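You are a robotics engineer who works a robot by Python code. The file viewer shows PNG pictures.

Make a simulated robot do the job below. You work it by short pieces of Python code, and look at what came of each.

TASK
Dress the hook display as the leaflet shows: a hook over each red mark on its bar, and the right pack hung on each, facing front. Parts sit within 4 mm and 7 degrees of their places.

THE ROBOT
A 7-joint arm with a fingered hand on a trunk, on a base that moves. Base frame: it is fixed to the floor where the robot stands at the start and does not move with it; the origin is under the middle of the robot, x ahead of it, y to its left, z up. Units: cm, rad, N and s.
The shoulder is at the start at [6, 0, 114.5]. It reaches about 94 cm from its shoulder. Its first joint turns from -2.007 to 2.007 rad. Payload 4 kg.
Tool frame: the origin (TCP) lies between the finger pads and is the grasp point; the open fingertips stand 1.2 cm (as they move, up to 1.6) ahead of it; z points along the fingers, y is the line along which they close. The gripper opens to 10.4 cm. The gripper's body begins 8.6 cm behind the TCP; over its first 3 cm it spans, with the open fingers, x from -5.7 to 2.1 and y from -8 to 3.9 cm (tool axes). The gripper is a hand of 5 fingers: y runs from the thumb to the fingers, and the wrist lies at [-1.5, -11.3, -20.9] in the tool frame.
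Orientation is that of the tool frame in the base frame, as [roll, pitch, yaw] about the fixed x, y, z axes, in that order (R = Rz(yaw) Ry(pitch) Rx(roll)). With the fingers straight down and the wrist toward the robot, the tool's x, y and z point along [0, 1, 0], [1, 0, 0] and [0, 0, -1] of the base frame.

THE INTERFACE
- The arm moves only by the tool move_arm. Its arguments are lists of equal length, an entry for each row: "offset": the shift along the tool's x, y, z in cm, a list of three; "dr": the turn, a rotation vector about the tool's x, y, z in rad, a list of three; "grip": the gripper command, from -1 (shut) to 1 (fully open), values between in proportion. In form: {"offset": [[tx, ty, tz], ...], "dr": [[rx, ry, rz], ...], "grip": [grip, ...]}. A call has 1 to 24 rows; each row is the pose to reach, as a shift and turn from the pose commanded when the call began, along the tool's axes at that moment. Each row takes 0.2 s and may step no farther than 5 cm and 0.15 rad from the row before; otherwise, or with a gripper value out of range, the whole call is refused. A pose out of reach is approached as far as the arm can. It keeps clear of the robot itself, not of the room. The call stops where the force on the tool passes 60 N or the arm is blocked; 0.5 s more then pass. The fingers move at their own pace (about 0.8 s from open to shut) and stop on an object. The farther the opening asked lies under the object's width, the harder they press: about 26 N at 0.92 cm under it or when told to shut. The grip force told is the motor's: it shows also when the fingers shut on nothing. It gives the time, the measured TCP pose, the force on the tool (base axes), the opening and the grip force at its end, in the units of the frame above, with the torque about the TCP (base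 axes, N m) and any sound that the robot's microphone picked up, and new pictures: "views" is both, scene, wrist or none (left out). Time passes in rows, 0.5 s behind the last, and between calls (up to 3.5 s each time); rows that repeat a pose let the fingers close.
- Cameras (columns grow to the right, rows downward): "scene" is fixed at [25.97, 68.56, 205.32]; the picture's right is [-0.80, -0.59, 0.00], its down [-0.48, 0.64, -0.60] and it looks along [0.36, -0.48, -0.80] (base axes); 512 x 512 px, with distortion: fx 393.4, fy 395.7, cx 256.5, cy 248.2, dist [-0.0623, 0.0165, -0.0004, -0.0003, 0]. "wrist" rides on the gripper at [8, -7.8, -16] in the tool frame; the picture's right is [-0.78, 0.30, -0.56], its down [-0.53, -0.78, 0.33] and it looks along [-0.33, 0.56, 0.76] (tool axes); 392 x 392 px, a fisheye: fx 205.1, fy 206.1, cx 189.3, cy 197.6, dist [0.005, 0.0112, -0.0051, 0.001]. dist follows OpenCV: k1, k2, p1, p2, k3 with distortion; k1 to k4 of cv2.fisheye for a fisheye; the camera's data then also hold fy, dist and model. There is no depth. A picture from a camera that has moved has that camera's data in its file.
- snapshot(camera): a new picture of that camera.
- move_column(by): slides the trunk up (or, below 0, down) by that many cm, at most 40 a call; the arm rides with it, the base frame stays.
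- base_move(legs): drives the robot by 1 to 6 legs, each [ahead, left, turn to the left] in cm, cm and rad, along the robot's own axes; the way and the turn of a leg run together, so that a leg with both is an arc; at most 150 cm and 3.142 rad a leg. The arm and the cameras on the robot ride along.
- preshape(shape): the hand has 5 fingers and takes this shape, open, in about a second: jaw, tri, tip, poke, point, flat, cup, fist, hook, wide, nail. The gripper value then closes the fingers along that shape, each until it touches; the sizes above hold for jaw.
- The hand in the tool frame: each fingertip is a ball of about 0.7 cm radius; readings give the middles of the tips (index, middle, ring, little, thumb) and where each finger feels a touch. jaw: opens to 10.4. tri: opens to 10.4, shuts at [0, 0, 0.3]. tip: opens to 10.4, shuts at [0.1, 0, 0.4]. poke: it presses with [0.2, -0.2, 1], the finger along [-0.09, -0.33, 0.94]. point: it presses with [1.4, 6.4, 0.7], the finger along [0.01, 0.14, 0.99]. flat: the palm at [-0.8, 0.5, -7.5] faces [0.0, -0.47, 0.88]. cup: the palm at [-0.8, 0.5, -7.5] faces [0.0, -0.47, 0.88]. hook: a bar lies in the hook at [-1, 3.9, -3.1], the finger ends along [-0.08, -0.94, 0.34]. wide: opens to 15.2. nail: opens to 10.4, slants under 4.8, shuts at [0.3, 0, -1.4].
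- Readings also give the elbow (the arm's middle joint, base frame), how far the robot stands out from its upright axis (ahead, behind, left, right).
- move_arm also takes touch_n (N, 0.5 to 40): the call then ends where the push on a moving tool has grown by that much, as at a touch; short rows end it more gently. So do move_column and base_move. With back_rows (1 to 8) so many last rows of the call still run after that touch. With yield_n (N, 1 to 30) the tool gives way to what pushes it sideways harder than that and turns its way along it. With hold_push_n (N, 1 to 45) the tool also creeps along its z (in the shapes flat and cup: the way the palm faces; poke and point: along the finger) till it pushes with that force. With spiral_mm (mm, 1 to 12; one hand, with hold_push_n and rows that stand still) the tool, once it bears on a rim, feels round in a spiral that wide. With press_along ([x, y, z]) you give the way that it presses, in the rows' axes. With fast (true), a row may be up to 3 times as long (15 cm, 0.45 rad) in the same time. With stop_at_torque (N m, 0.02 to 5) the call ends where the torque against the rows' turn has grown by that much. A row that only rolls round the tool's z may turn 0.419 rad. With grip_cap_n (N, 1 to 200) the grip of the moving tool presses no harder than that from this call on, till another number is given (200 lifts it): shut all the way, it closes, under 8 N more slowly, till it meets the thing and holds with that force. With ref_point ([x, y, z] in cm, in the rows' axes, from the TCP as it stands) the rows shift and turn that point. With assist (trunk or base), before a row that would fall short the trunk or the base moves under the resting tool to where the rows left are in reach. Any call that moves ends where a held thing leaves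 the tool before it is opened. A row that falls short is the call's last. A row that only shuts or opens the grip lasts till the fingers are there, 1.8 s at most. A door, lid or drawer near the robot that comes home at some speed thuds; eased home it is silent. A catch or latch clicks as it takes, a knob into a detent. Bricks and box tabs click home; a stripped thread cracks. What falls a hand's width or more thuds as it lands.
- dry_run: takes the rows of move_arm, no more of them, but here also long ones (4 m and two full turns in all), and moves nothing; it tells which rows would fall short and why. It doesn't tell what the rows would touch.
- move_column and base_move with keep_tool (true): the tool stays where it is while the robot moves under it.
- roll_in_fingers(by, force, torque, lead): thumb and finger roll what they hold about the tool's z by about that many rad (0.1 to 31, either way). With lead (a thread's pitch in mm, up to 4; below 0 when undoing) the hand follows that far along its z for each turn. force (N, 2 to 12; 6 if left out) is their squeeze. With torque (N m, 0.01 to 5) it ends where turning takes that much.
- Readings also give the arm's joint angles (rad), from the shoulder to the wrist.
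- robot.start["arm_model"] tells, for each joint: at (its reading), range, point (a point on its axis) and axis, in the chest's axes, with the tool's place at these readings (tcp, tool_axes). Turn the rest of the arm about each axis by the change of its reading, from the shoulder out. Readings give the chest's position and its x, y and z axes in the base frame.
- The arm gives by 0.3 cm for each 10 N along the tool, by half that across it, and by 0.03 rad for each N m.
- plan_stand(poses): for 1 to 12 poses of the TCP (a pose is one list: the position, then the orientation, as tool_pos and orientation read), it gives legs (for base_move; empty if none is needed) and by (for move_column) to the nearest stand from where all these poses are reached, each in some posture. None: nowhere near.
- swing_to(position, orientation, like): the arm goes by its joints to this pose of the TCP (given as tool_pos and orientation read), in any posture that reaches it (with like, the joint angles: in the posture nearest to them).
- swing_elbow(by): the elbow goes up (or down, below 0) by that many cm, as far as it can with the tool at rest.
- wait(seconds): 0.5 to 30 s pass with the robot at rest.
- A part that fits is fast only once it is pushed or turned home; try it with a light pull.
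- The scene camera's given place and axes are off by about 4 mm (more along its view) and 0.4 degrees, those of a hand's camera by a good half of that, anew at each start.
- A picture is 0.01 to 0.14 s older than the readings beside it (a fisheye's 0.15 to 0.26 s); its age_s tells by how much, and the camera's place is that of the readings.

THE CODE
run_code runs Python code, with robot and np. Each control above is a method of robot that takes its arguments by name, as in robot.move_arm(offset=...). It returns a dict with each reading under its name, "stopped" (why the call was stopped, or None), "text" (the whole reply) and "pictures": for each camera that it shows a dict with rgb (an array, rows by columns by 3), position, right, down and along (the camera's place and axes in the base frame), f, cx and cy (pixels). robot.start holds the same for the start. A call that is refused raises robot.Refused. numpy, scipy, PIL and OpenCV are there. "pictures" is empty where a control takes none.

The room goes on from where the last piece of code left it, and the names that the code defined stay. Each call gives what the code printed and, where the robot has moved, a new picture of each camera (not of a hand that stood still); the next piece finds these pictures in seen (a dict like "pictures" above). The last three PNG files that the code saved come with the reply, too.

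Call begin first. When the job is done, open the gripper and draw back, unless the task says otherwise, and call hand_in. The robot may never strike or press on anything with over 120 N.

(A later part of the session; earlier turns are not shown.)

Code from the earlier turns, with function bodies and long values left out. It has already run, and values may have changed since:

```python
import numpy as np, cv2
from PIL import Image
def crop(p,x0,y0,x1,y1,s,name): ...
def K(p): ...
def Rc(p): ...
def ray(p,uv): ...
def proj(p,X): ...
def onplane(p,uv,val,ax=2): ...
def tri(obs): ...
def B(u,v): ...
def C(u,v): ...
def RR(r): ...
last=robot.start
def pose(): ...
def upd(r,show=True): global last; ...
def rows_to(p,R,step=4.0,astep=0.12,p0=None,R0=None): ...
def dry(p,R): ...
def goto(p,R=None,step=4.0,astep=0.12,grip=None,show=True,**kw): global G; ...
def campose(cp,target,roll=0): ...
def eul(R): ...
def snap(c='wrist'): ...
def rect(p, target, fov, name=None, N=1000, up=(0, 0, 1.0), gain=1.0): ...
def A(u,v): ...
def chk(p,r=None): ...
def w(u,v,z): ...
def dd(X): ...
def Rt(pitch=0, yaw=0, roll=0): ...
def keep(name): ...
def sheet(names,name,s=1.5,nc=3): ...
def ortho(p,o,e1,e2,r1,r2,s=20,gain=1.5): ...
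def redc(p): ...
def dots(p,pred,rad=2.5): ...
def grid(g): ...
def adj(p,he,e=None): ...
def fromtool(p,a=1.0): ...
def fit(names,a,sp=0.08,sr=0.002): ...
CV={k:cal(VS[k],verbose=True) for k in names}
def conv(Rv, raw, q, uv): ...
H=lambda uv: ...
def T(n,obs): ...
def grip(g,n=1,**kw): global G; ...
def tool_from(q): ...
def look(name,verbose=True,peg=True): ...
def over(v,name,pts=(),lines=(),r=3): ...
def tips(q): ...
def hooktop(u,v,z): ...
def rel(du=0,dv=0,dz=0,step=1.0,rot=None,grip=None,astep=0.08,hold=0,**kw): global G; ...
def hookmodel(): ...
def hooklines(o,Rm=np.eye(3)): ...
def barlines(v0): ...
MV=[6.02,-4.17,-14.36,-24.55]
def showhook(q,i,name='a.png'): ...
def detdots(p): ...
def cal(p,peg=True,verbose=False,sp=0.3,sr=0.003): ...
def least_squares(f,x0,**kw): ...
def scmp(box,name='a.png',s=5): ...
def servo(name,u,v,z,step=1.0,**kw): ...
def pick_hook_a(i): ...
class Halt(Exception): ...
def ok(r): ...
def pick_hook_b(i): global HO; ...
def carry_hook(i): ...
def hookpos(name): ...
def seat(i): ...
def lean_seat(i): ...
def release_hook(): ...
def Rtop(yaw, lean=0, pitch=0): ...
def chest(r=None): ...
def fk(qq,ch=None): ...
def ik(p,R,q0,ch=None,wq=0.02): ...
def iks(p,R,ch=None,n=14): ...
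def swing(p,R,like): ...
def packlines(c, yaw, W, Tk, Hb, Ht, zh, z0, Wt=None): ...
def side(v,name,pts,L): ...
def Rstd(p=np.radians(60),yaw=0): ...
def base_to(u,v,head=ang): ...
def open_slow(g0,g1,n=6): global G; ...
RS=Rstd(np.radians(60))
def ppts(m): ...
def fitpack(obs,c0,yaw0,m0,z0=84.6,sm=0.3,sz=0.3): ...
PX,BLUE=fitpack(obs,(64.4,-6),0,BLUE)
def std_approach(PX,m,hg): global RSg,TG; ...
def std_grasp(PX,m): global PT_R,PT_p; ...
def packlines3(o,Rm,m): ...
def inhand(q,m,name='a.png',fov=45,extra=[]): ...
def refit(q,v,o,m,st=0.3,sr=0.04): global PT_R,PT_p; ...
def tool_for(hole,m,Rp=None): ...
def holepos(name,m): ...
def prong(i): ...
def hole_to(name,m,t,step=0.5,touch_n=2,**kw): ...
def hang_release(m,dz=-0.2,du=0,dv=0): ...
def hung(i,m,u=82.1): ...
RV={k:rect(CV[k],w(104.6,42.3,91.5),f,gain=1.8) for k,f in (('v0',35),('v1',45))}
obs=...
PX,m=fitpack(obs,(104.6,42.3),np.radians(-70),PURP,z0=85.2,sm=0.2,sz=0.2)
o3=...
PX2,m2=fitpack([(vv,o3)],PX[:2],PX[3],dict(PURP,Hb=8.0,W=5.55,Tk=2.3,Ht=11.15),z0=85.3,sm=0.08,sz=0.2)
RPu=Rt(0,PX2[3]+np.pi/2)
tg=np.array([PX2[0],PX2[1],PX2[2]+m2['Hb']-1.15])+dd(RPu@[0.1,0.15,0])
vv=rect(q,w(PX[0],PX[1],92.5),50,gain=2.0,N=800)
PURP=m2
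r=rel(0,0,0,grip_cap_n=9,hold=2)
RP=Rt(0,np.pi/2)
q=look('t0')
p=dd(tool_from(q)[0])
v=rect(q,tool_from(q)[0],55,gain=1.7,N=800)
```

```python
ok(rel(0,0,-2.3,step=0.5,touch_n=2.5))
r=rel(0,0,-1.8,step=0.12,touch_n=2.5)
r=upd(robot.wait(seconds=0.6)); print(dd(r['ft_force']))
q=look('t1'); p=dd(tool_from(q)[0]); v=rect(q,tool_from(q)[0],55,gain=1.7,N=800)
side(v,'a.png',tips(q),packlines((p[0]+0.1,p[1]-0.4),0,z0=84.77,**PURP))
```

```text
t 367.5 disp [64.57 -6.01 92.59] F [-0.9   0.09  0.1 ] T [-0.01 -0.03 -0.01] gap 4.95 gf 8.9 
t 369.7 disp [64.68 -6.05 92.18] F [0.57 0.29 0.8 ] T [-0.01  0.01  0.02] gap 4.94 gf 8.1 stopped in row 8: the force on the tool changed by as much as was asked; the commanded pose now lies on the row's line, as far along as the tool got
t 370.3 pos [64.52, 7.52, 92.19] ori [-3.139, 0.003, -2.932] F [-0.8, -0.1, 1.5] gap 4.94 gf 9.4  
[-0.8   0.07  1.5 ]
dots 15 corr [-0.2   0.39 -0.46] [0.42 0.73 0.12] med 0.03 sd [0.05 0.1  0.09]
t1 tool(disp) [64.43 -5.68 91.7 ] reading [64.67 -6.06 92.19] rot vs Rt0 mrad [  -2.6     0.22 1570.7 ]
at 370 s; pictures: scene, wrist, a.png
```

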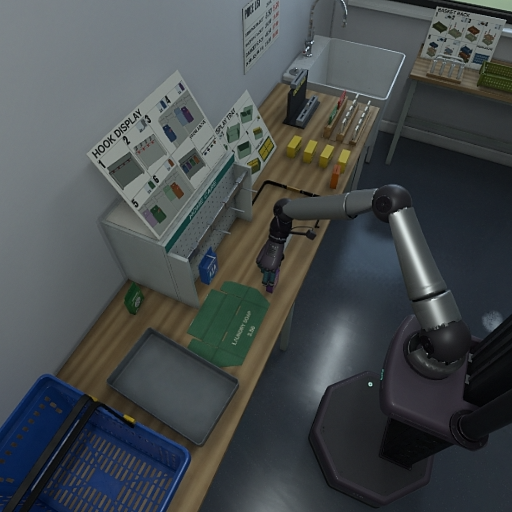

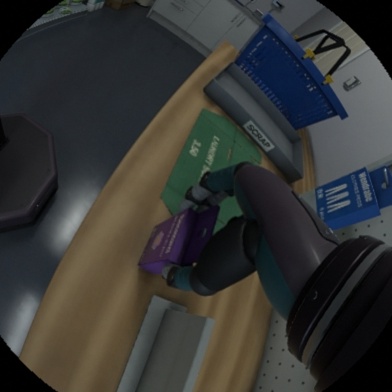

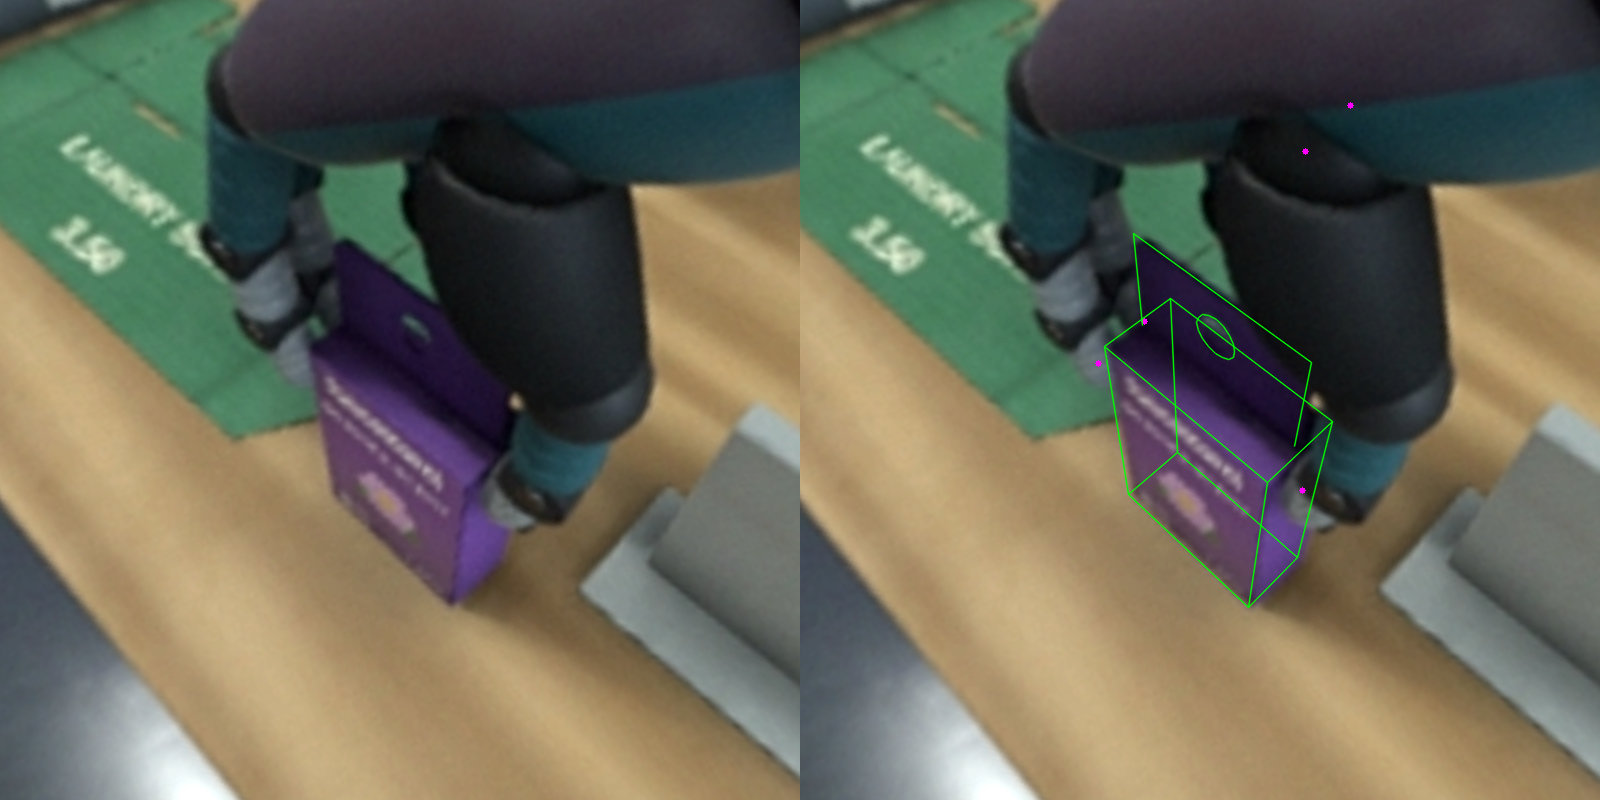

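```python
rel(0,0,0,grip_cap_n=3,hold=2)
open_slow(0.05,0.55,5)
ok(rel(0,0,8,step=1.5,touch_n=3))
ok(rel(-1,0,4,step=2))
ok(goto(w(64.5,-7,102),Rtop(0,np.radians(15)))); look('t3'); print(last['joint angles'])
def to_std(c,m):
    global RV
    ok(rel(-3,0,3,step=2)); grip(0.85)
    ok(goto(w(57,-8,104),Rstd(np.radians(50)))); print(last['joint angles']); look('t4')
    ok(goto(w(55,-6,96.5),RS)); print(last['joint angles']); look('t5')
    RV={k:rect(CV[k],w(c[0],c[1],91),45,n+'.png',gain=1.8) for k,n in zip(['t3','t4','t5'],'abc')}
to_std((64.5,-6),PURP)
```

```text
t 371.4 disp [64.68 -6.05 92.21] F [0.57 0.29 1.  ] T [-0.05 -0.02  0.04] gap 5.12 gf 3.5 
t 373.3 pos [64.52, 7.52, 92.19] ori [-3.139, 0.003, -2.932] F [0.5, 0.7, 0.1] gap 8.26 gf 0.1  
t 377.0 disp [ 64.62  -6.03 100.26] F [0.55 0.19 0.4 ] T [ 0.01  0.02 -0.04] gap 8.32 gf 0.0 
t 378.2 disp [ 63.54  -6.   104.2 ] F [ 0.17 -0.14  0.3 ] T [0.   0.01 0.03] gap 8.32 gf 0.1 
t 381.7 pos [64.6, 6.51, 101.82] ori [3.138, -0.26, 1.781] F [-0.1, -0.8, 0.2] gap 8.32 gf 0.0  
dots 93 corr [ 0.13  0.2  -0.13] [-1.73  2.1   4.52] med 0.05 sd [0.03 0.04 0.03]
t3 tool(disp) [ 64.62  -6.82 101.68] reading [ 64.54  -7.06 101.82] rot vs Rt0 mrad [258.49  -0.12   5.22]
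[0.878, 0.642, 0.475, 1.751, 0.635, 0.403, -1.0]
t 382.9 disp [ 61.6   -6.88 104.97] F [-0.83 -0.54  0.8 ] T [-0.04 -0.01 -0.03] gap 8.32 gf 0.0 
t 383.5 pos [61.67, 6.07, 104.97] ori [3.14, -0.258, 1.781] F [-0.3, 0.2, -0.6] gap 9.38 gf 0.0  
t 386.8 pos [57.37, 3.95, 103.93] ori [-3.136, -0.874, 0.204] F [0.4, 0.1, 0.5] gap 9.36 gf 0.1  
[1.342, 1.257, 1.408, 2.375, 0.681, -1.562, -0.075]
dots 94 corr [-0.15 -0.2   0.01] [-1.7  10.27 13.38] med 0.04 sd [0.04 0.05 0.05]
t4 tool(disp) [ 56.74  -8.25 103.85] reading [ 56.94  -8.06 103.93] rot vs Rt0 mrad [  679.07  -668.38 -1453.55]
t 387.7 pos [54.92, 5.42, 96.58] ori [3.14, -1.048, 0.211] F [-0.7, -0.2, 0.0] gap 9.36 gf 0.1  
[1.234, 1.503, 0.99, 2.41, 0.133, -1.728, 0.222]
dots 100 corr [ 0.05 -0.16  0.24] [-1.64 14.22  4.21] med 0.05 sd [0.04 0.06 0.08]
t5 tool(disp) [54.65 -6.26 96.62] reading [54.85 -6.12 96.58] rot vs Rt0 mrad [  804.67  -803.25 -1411.66]
at 388 s; pictures: scene, wrist, a.png, b.png, c.png
```

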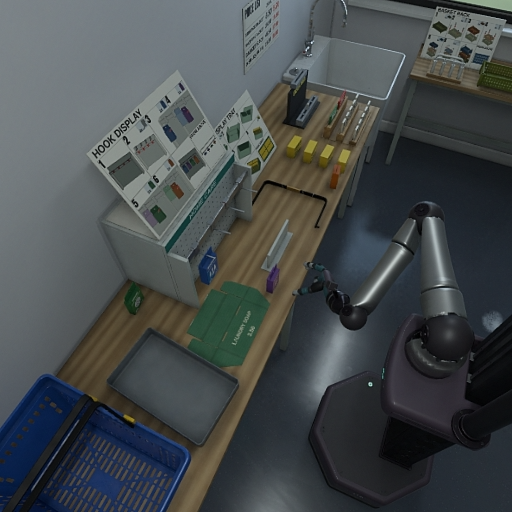

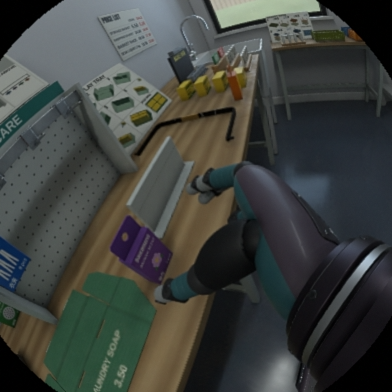

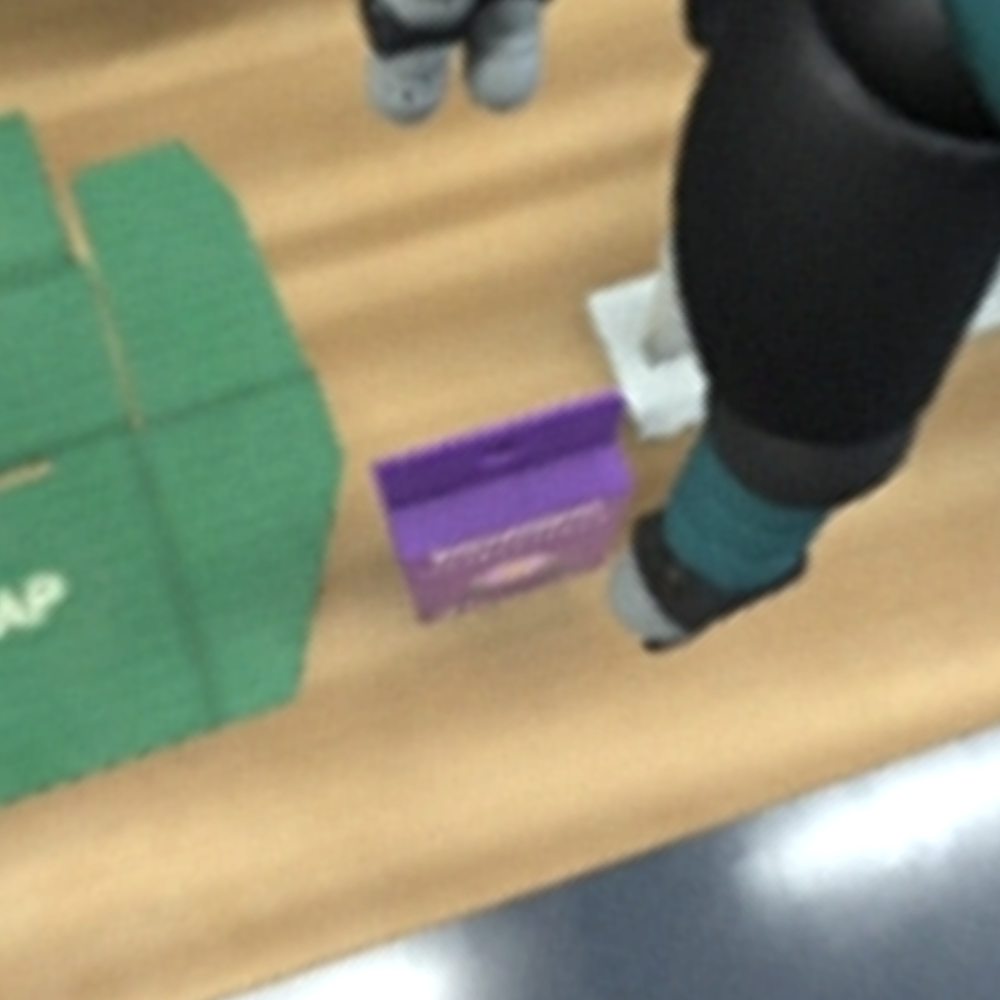

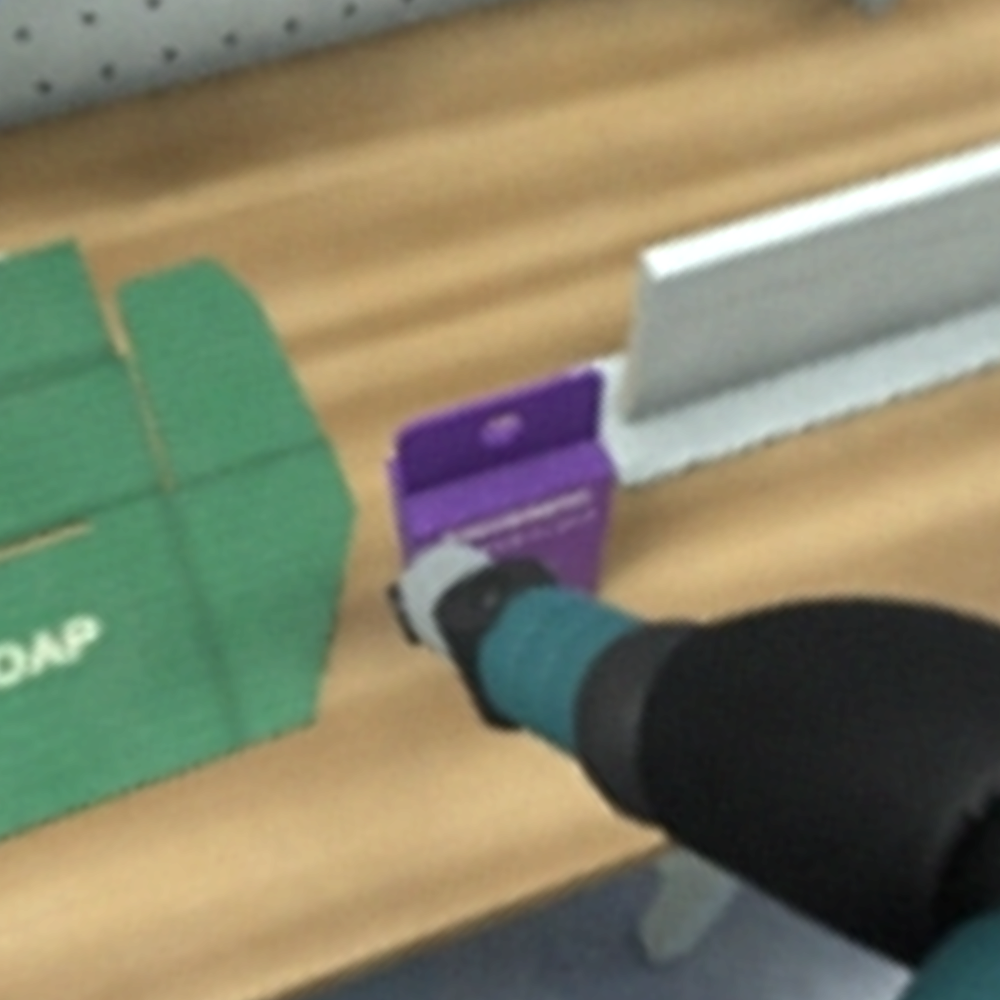

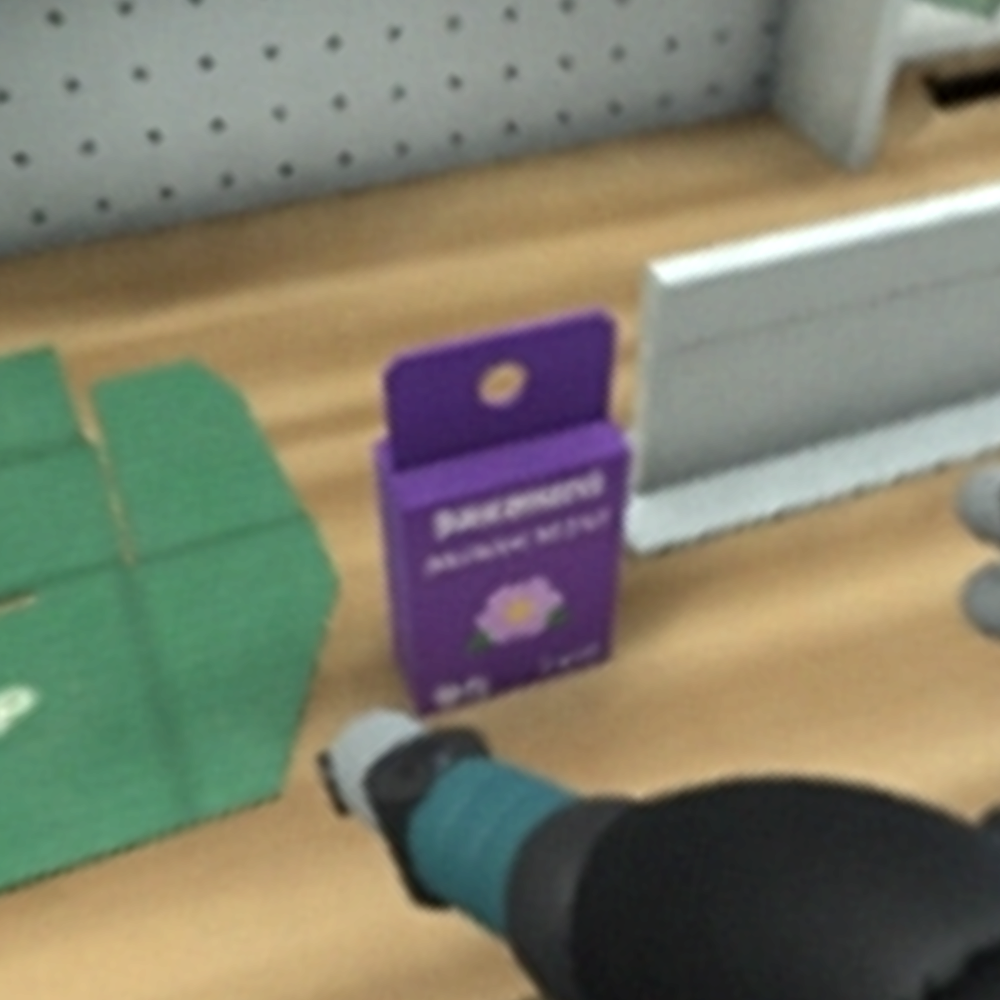

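```python
obs=[(RV['t3'],dict(hole=(500,455),tabL=(373,464),tabR=(623,389),topFL=(402,558),topFR=(634,486),botFL=(423,621),rootL=(390,511),rootR=(615,443))),
     (RV['t4'],dict(hole=(502,429),tabL=(394,428),tabR=(603,367),topFL=(411,538),topFR=(616,472),topBL=(387,461),rootL=(403,497),rootR=(599,438))),
     (RV['t5'],dict(hole=(502,384),tabL=(384,359),tabR=(615,306),topFL=(401,510),topFR=(632,449),topBL=(375,444),botFR=(609,663),botFL=(420,717),rootL=(395,472),rootR=(607,418)))]
PX,PURP=fitpack(obs,(64.5,-6),0,PURP,z0=84.77)
def std_approach(PX,m,hg):
    global RSg,TG
    RSg=Rstd(np.radians(60),PX[3])
    zt=dd(RSg[:,2]); TG=np.array([PX[0],PX[1],PX[2]+hg])-0.3*zt+dd(RSg@[0.05,0.28,0])
    grip((m['W']+2.2)/10.4*2-1,grip_cap_n=6)
    look('u0'); ok(servo('u0',*(TG-4*zt),R=RSg,step=1.5,touch_n=3))
    look('u1'); ok(servo('u1',*TG,R=RSg,step=0.8,touch_n=2.5))
    q=look('u2'); print('target',TG)
    side(rect(q,w(PX[0],PX[1],PX[2]+hg+1),55,gain=1.7,N=800),'a.png',tips(q),packlines(PX[:2],PX[3],z0=PX[2],**m))
std_approach(PX,PURP,5.5)
```

```text
centre [64.58 -6.08 84.71] yaw deg -1.0 {'W': 5.62, 'Tk': 2.39, 'Hb': 8.0, 'Ht': 11.29, 'zh': 9.81, 'Wt': 5.4} res px 5.4
t 389.0 pos [54.92, 5.4, 96.6] ori [-3.136, -1.045, 0.205] F [-0.1, -0.3, -0.4] gap 7.92 gf 0.2  
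dots 98 corr [-0.23 -0.09  0.01] [0.93 5.17 0.47] med 0.04 sd [0.04 0.06 0.08]
u0 tool(disp) [54.48 -6.21 96.48] reading [54.84 -6.14 96.6 ] rot vs Rt0 mrad [  812.79  -807.58 -1415.84]
t 392.7 disp [61.53 -6.19 92.54] F [-0.75 -0.15  0.2 ] T [-0.    0.03 -0.03] gap 8.01 gf 0.1 
dots 102 corr [-0.1  -0.03 -0.32] [ 0.38  4.67 -0.3 ] med 0.05 sd [0.02 0.04 0.06]
u1 tool(disp) [61.27 -6.24 92.16] reading [61.53 -6.19 92.54] rot vs Rt0 mrad [  810.59  -826.3  -1424.95]
t 394.6 disp [64.54 -6.31 90.67] F [ 0.1   0.49 -0.6 ] T [ 0.01 -0.   -0.01] gap 8.01 gf 0.0 
dots 103 corr [-0.14 -0.14 -0.16] [ 1.76  3.76 -0.25] med 0.05 sd [0.02 0.03 0.05]
u2 tool(disp) [64.31 -6.44 90.43] reading [64.54 -6.31 90.67] rot vs Rt0 mrad [  810.58  -826.06 -1424.39]
target [64.34 -6.35 90.4 ]
at 395 s; pictures: scene, wrist, a.png
```

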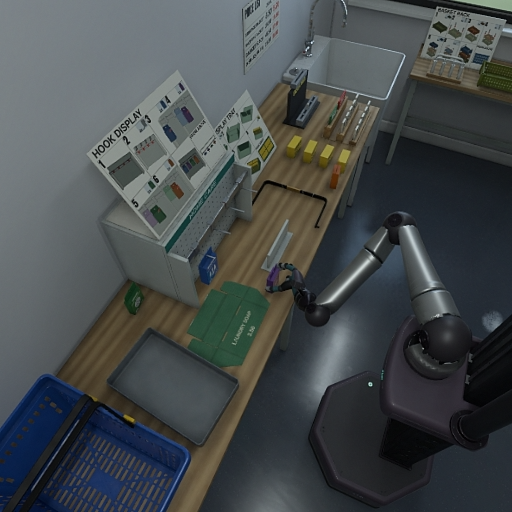

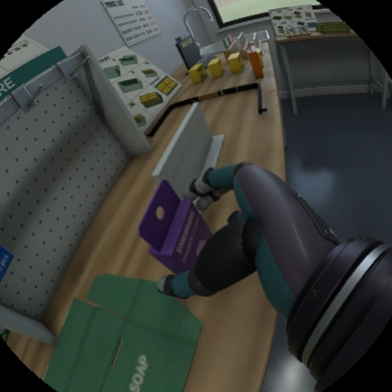

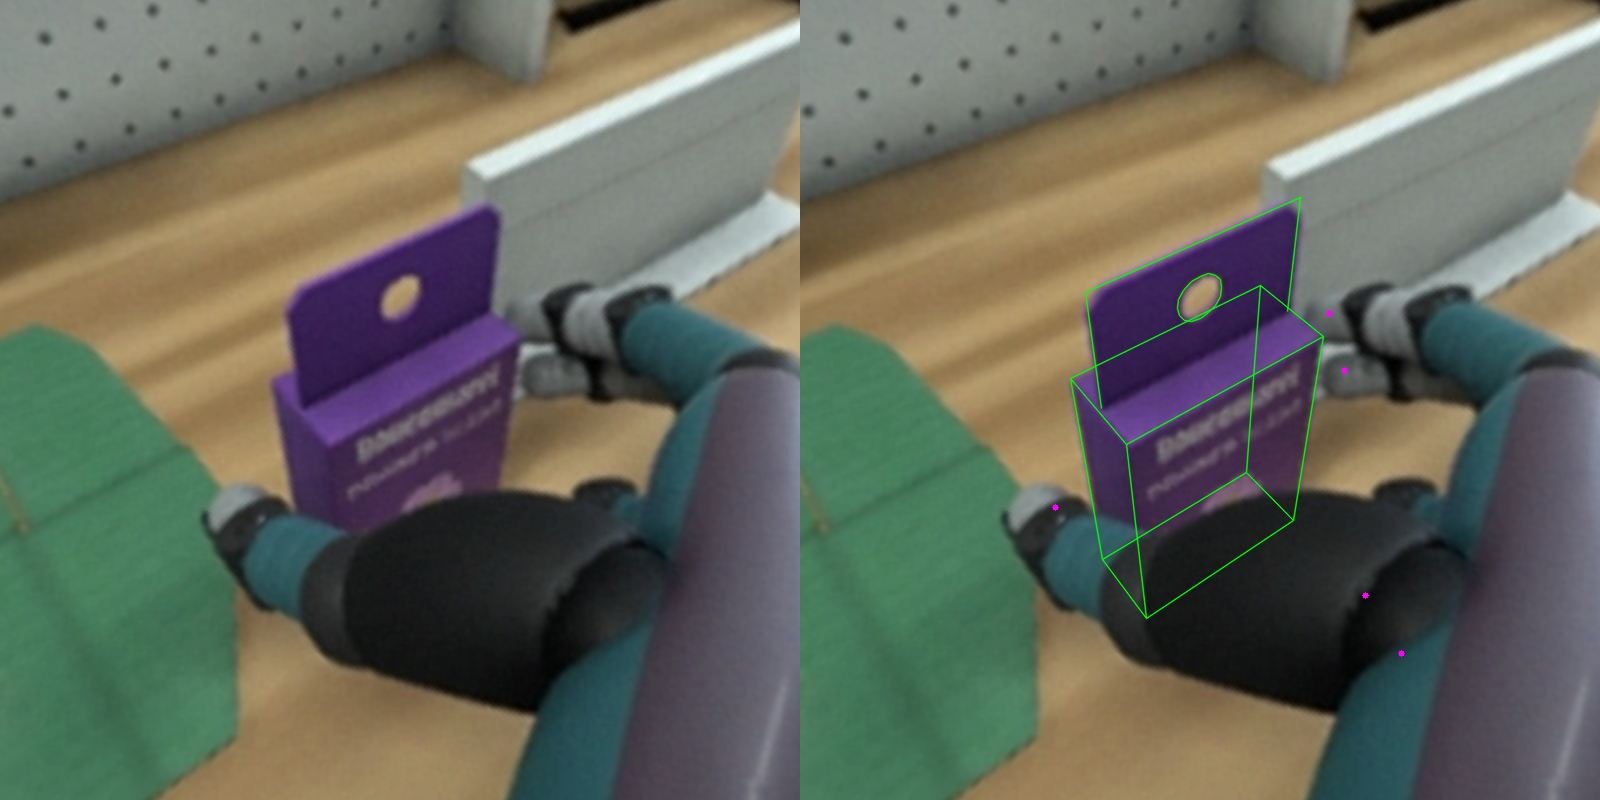

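```python
v=std_grasp(PX,PURP)
p,R=tool_for((68,-5,109.4),PURP); ok(goto(p,R,step=3))
p,R=tool_for((74,MV[1],109.6),PURP); ok(goto(p,R,step=3)); print(last['joint angles'])
q=look('w1'); vv=inhand(q,PURP,'a.png',extra=prong(1))
```

```text
t 396.5 pos [64.45, 7.26, 90.65] ori [3.136, -1.054, 0.199] F [-0.2, 0.5, -0.2] gap 5.24 gf 6.1  
[[0.89, 2.59, 0.38], [-0.89, 2.57, 0.33], None, None, [-0.04, -3.03, 0.34]]
t 397.3 disp [64.55 -6.31 90.66] F [-0.06  0.22  0.6 ] T [0.   0.01 0.02] gap 4.78 gf 12.4 
[[0.94, 2.5, 0.41], [-0.81, 2.4, 0.49], None, None, [-0.04, -3.04, 0.24]]
dots 104 corr [-0.05 -0.15 -0.25] [ 1.48  2.72 -0.21] med 0.05 sd [0.02 0.03 0.04]
u3 tool(disp) [64.41 -6.47 90.34] reading [64.55 -6.31 90.66] rot vs Rt0 mrad [  811.1   -827.11 -1423.84]
t 399.0 disp [64.51 -6.22 93.64] F [ 0.61 -0.03 -0.3 ] T [0.01 0.01 0.02] gap 4.84 gf 12.2 
[[0.91, 2.46, 0.46], [-0.73, 2.5, 0.36], None, None, [-0.07, -3.01, 0.29]]
dots 104 corr [-0.1  -0.15 -0.39] [1.09 5.39 0.67] med 0.05 sd [0.02 0.03 0.05]
u4 tool(disp) [64.34 -6.42 93.19] reading [64.51 -6.22 93.64] rot vs Rt0 mrad [  809.93  -824.78 -1424.52]
hole at [64.51 -6.04 97.37] pack rot deg [ 0.03  0.13 -0.98]
t 400.6 pos [67.42, 8.78, 105.14] ori [3.137, -1.051, 0.214] F [1.1, 0.0, 0.1] gap 4.85 gf 12.6  
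t 401.7 pos [73.27, 11.16, 105.5] ori [3.137, -1.051, 0.214] F [0.4, 0.2, -0.2] gap 4.87 gf 12.4  
[0.949, 1.374, 1.361, 1.895, 0.534, -1.524, -0.072]
dots 80 corr [-0.2  -0.19 -0.06] [1.98 5.94 0.32] med 0.06 sd [0.02 0.03 0.02]
w1 tool(disp) [ 73.69  -4.58 105.38] reading [ 73.99  -4.32 105.5 ] rot vs Rt0 mrad [  813.46  -812.94 -1413.18]
hole at [ 73.87  -4.2  109.56] pack rot deg [ 0.15  0.34 -0.1 ]
at 402 s; pictures: scene, wrist, a.png
```

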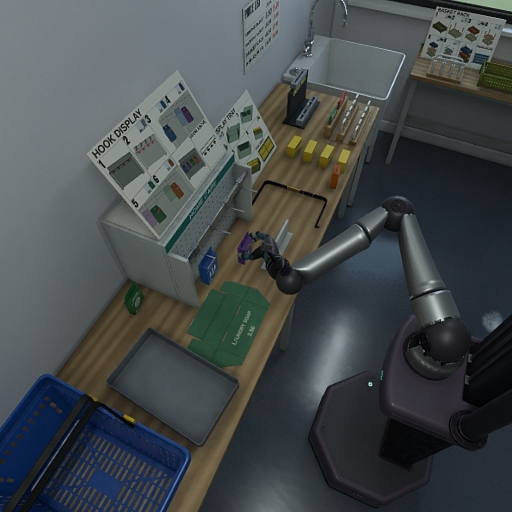

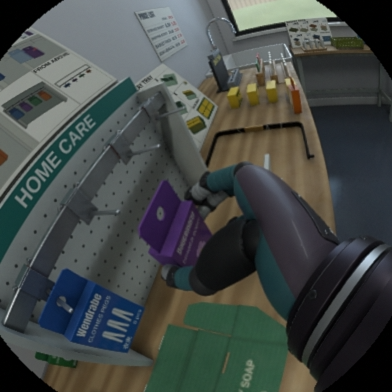

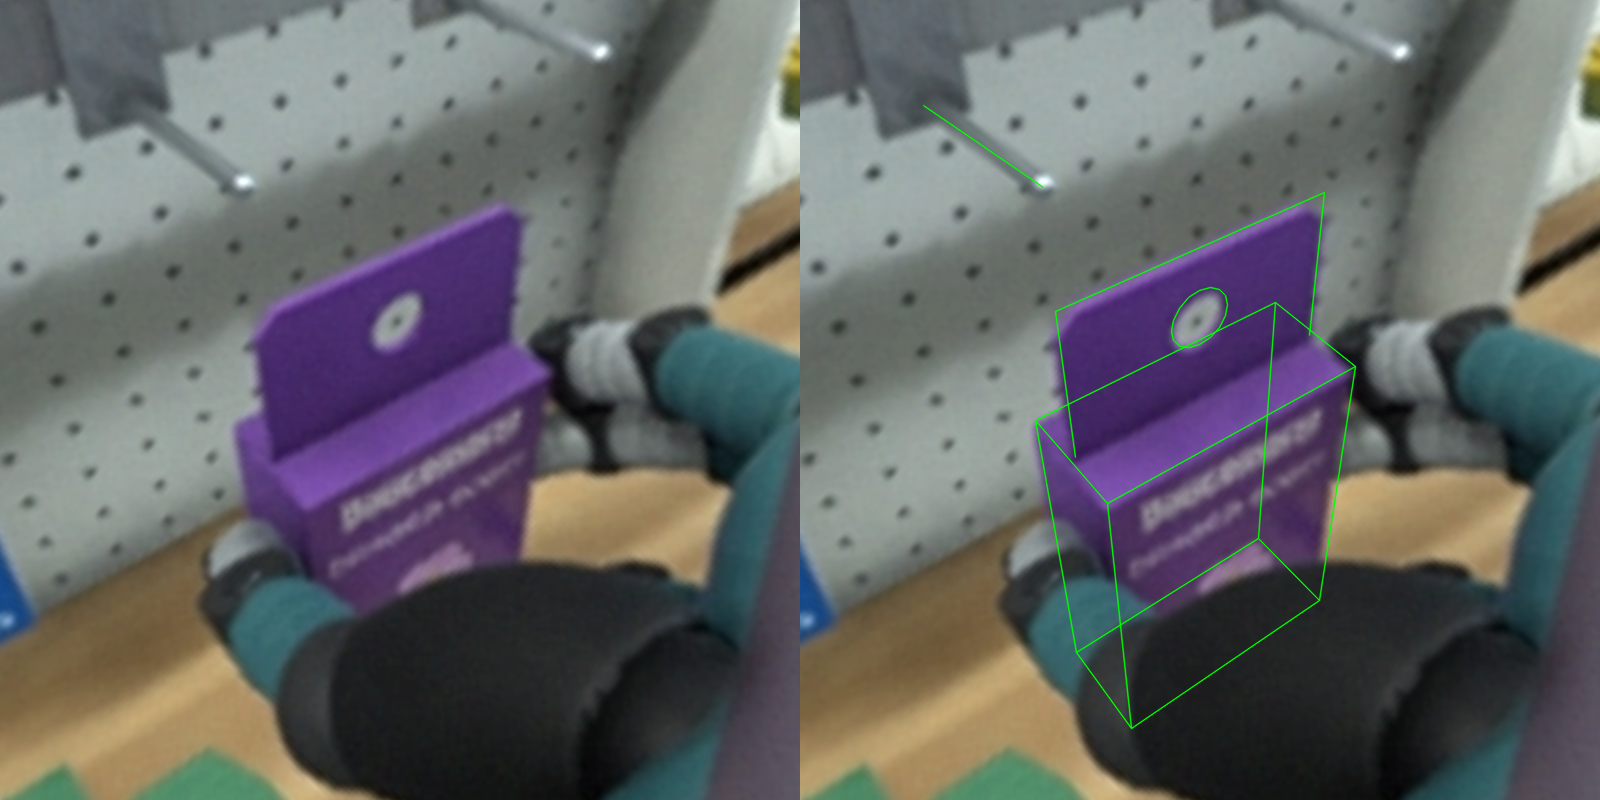

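```python
refit(CV['w1'],vv,dict(hole=(397,322),tabL=(252,321),tabR=(523,200),topFL=(308,508),topFR=(551,372),topBL=(235,427),rootL=(274,462),rootR=(511,341)),PURP)
def thread(i,m,dv=0,dz=0):
    ok(hole_to('w1',m,(77.5,MV[i]+dv,109.5+dz),step=1)); look('w2'); print(holepos('w2',m))
    ok(hole_to('w2',m,(78.5,MV[i]+dv,109.48+dz),step=0.3)); q=look('w3'); inhand(q,m,'b.png',fov=25,extra=prong(i))
    r=hole_to('w3',m,(79.8,MV[i]+dv,109.33+dz),step=0.15,touch_n=2)
    q=look('w4'); return inhand(q,m,'a.png',fov=25,extra=prong(i))
vv=thread(1,PURP,dv=-0.03)
```

```text
shift [ 0.05 -0.   -0.13] [-0.38 -0.37 -0.26] max res 1.0386562284076604
t 403.8 disp [ 77.7   -4.46 105.61] F [ 0.27 -0.16 -0.4 ] T [0.   0.01 0.03] gap 4.87 gf 12.2 
dots 59 corr [ 0.11 -0.1  -0.04] [ 2.42  5.59 -1.21] med 0.05 sd [0.02 0.02 0.02]
w2 tool(disp) [ 77.64  -4.6  105.53] reading [ 77.7   -4.46 105.61] rot vs Rt0 mrad [  813.94  -813.53 -1414.19]
[ 77.84  -4.19 109.58]
t 404.8 disp [ 78.27  -4.53 105.56] F [-0.04 -0.2  -1.2 ] T [ 0.01 -0.   -0.01] gap 4.87 gf 11.7 
dots 60 corr [ 0.01 -0.14 -0.01] [2.01 4.03 0.94] med 0.05 sd [0.02 0.02 0.02]
w3 tool(disp) [ 78.21  -4.69 105.46] reading [ 78.27  -4.53 105.56] rot vs Rt0 mrad [  815.67  -814.24 -1412.47]
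hole at [ 78.4   -4.28 109.51] pack rot deg [-0.2  -0.17 -0.34]
t 407.2 disp [ 79.64  -4.31 105.23] F [-0.85 -0.64 -1.1 ] T [-0.02 -0.04 -0.01] gap 4.85 gf 11.8 
dots 60 corr [ 0.17 -0.16 -0.03] [ 1.94  5.39 -1.7 ] med 0.07 sd [0.02 0.02 0.02]
w4 tool(disp) [ 79.67  -4.54 105.17] reading [ 79.64  -4.31 105.23] rot vs Rt0 mrad [  814.11  -813.97 -1413.94]
hole at [ 79.87  -4.13 109.22] pack rot deg [-0.22 -0.09 -0.42]
at 407 s; pictures: scene, wrist, b.png, a.png
```

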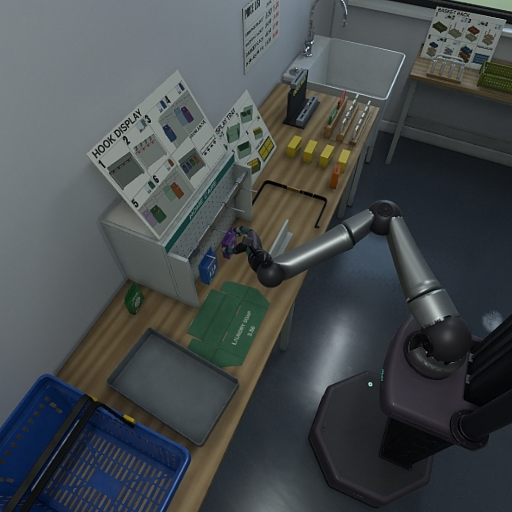

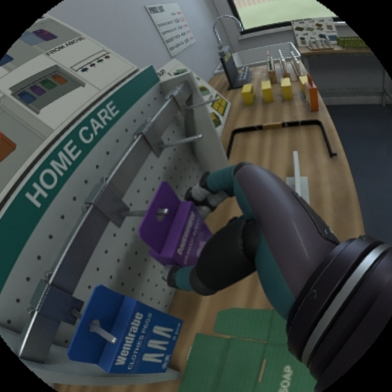

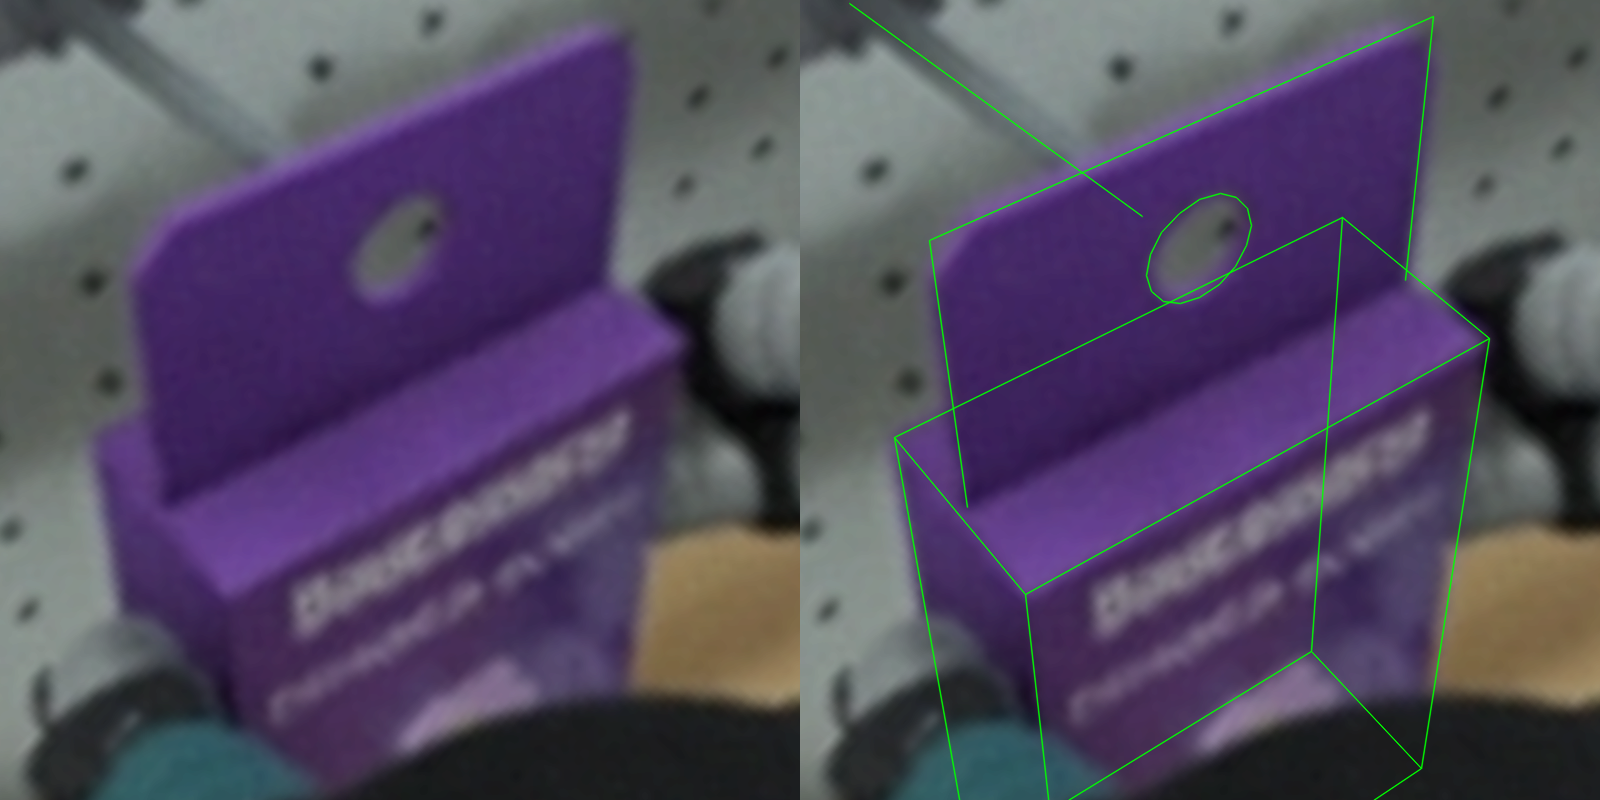

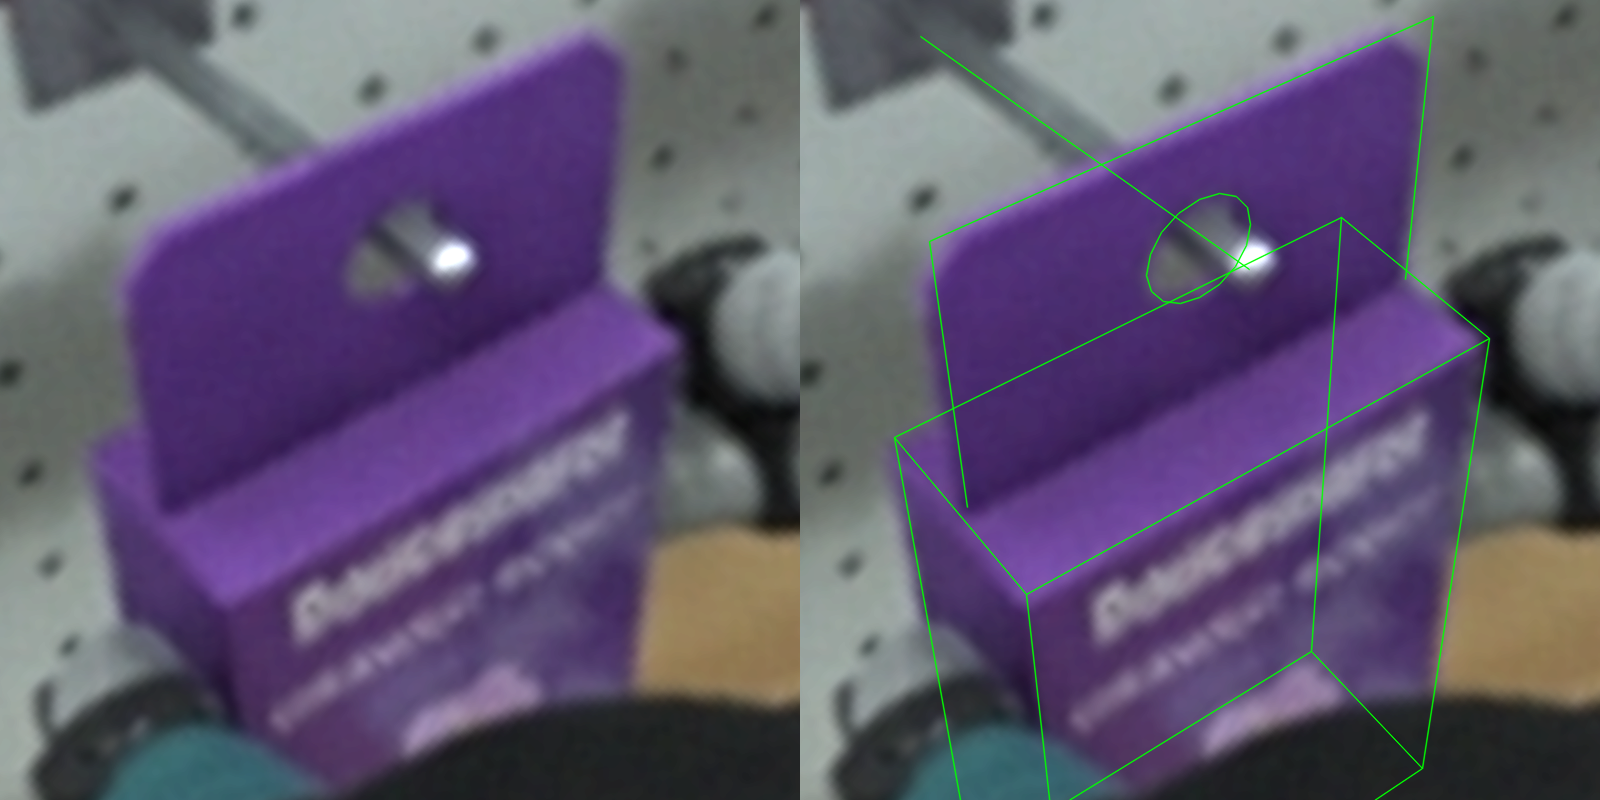

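```python
r=ok(hole_to('w4',PURP,(82.0,MV[1]-0.08,108.98),step=0.25,touch_n=2.5))
q=look('w5'); vv=inhand(q,PURP,'a.png',fov=45,extra=prong(1)); print(last['touch'])
```

```text
t 409.6 disp [ 81.81  -4.58 105.  ] F [-0.17  0.14 -0.2 ] T [0.02 0.01 0.01] gap 4.85 gf 11.8 
dots 54 corr [ 0.18 -0.13 -0.03] [ 2.96  4.54 -0.9 ] med 0.09 sd [0.02 0.02 0.01]
w5 tool(disp) [ 81.88  -4.74 104.93] reading [ 81.81  -4.58 105.  ] rot vs Rt0 mrad [  814.73  -814.38 -1413.9 ]
hole at [ 82.08  -4.33 108.97] pack rot deg [-0.2  -0.12 -0.42]
[[0.91, 2.6, 0.46], [-0.89, 2.48, 0.32], None, None, [-0.06, -2.97, 0.29]]
at 410 s; pictures: scene, wrist, a.png
```

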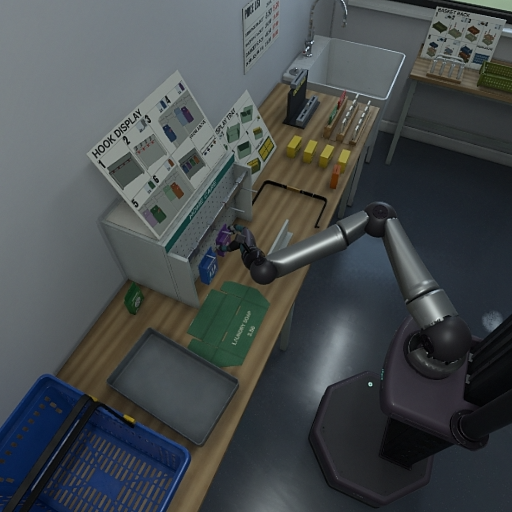

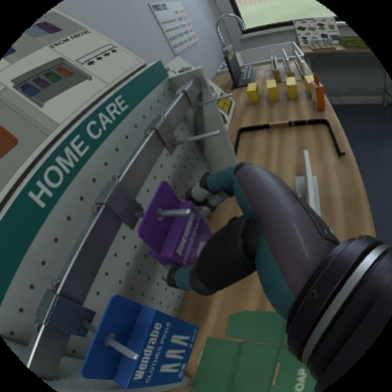

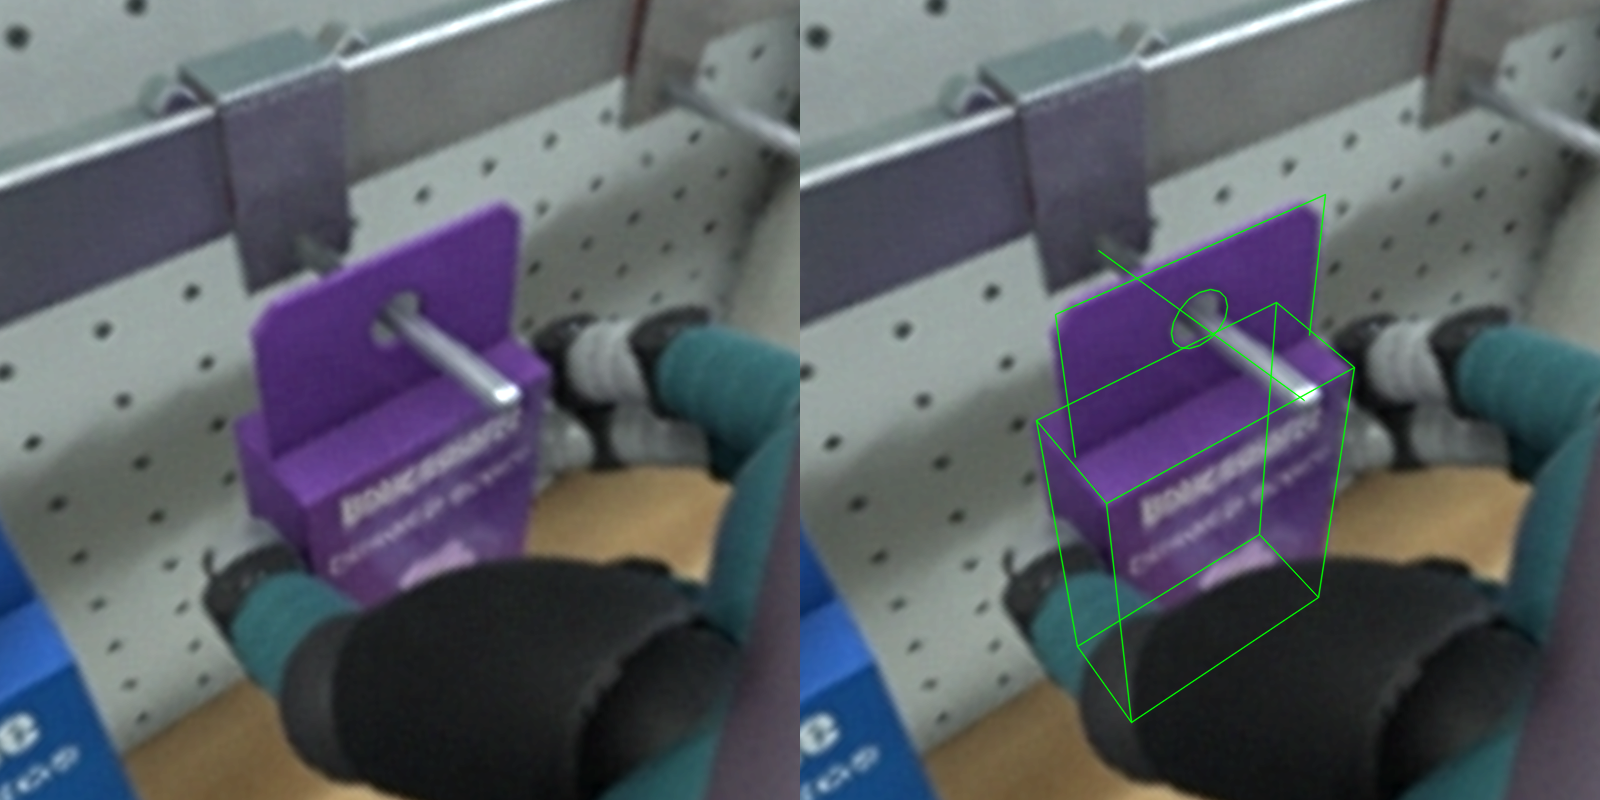

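```python
hang_release(PURP,dz=-0.28,du=-0.03,dv=0.05)
side(rect(CV['x1'],w(82,MV[1]+3,105),60,gain=1.8,N=800),'a.png',(),hung(1,PURP)+prong(1)+hung(0,BLUE))
RG_={k:rect(CV[k],w(105,20,91),30,gain=2.0,N=600) for k in ('s1','s2','v1','gr1','p1','k1')}
Image.fromarray(np.vstack([np.hstack([RG_[k]['rgb'] for k in ks]) for ks in (('s1','s2','v1'),('gr1','k1','k1'))])).save('b.png')
RG_['x1']=rect(CV['x0'],w(105,20,91),30,'c.png',gain=2.0,N=600)
```

```text
t 410.7 disp [ 81.8   -4.52 104.82] F [ 0.17 -0.14  0.3 ] T [ 0.02 -0.01 -0.03] gap 4.99 gf 4.7 
t 412.5 pos [80.94, 12.59, 104.83] ori [3.136, -1.05, 0.213] F [0.6, -0.5, 0.3] gap 7.19 gf 0.0  
None
t 414.0 pos [80.94, 12.59, 104.82] ori [3.136, -1.05, 0.213] F [-0.5, -0.2, -0.3] gap 7.23 gf 0.1  
dots 45 corr [ 0.22 -0.13 -0.13] [2.47 2.95 1.15] med 0.06 sd [0.02 0.02 0.02]
x0 tool(disp) [ 81.9   -4.72 104.56] reading [ 81.79  -4.51 104.82] rot vs Rt0 mrad [  815.86  -815.12 -1412.07]
t 417.3 disp [ 74.74  -4.62 104.79] F [ 0.67  0.27 -0.2 ] T [-0.03  0.03  0.02] gap 7.23 gf 0.0 
dots 71 corr [ 0.25 -0.07 -0.08] [2.95 3.64 1.3 ] med 0.07 sd [0.02 0.02 0.02]
x1 tool(disp) [ 74.94  -4.68 104.69] reading [ 74.74  -4.62 104.79] rot vs Rt0 mrad [  815.95  -814.24 -1412.53]
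at 417 s; pictures: scene, wrist, a.png, b.png, c.png
```

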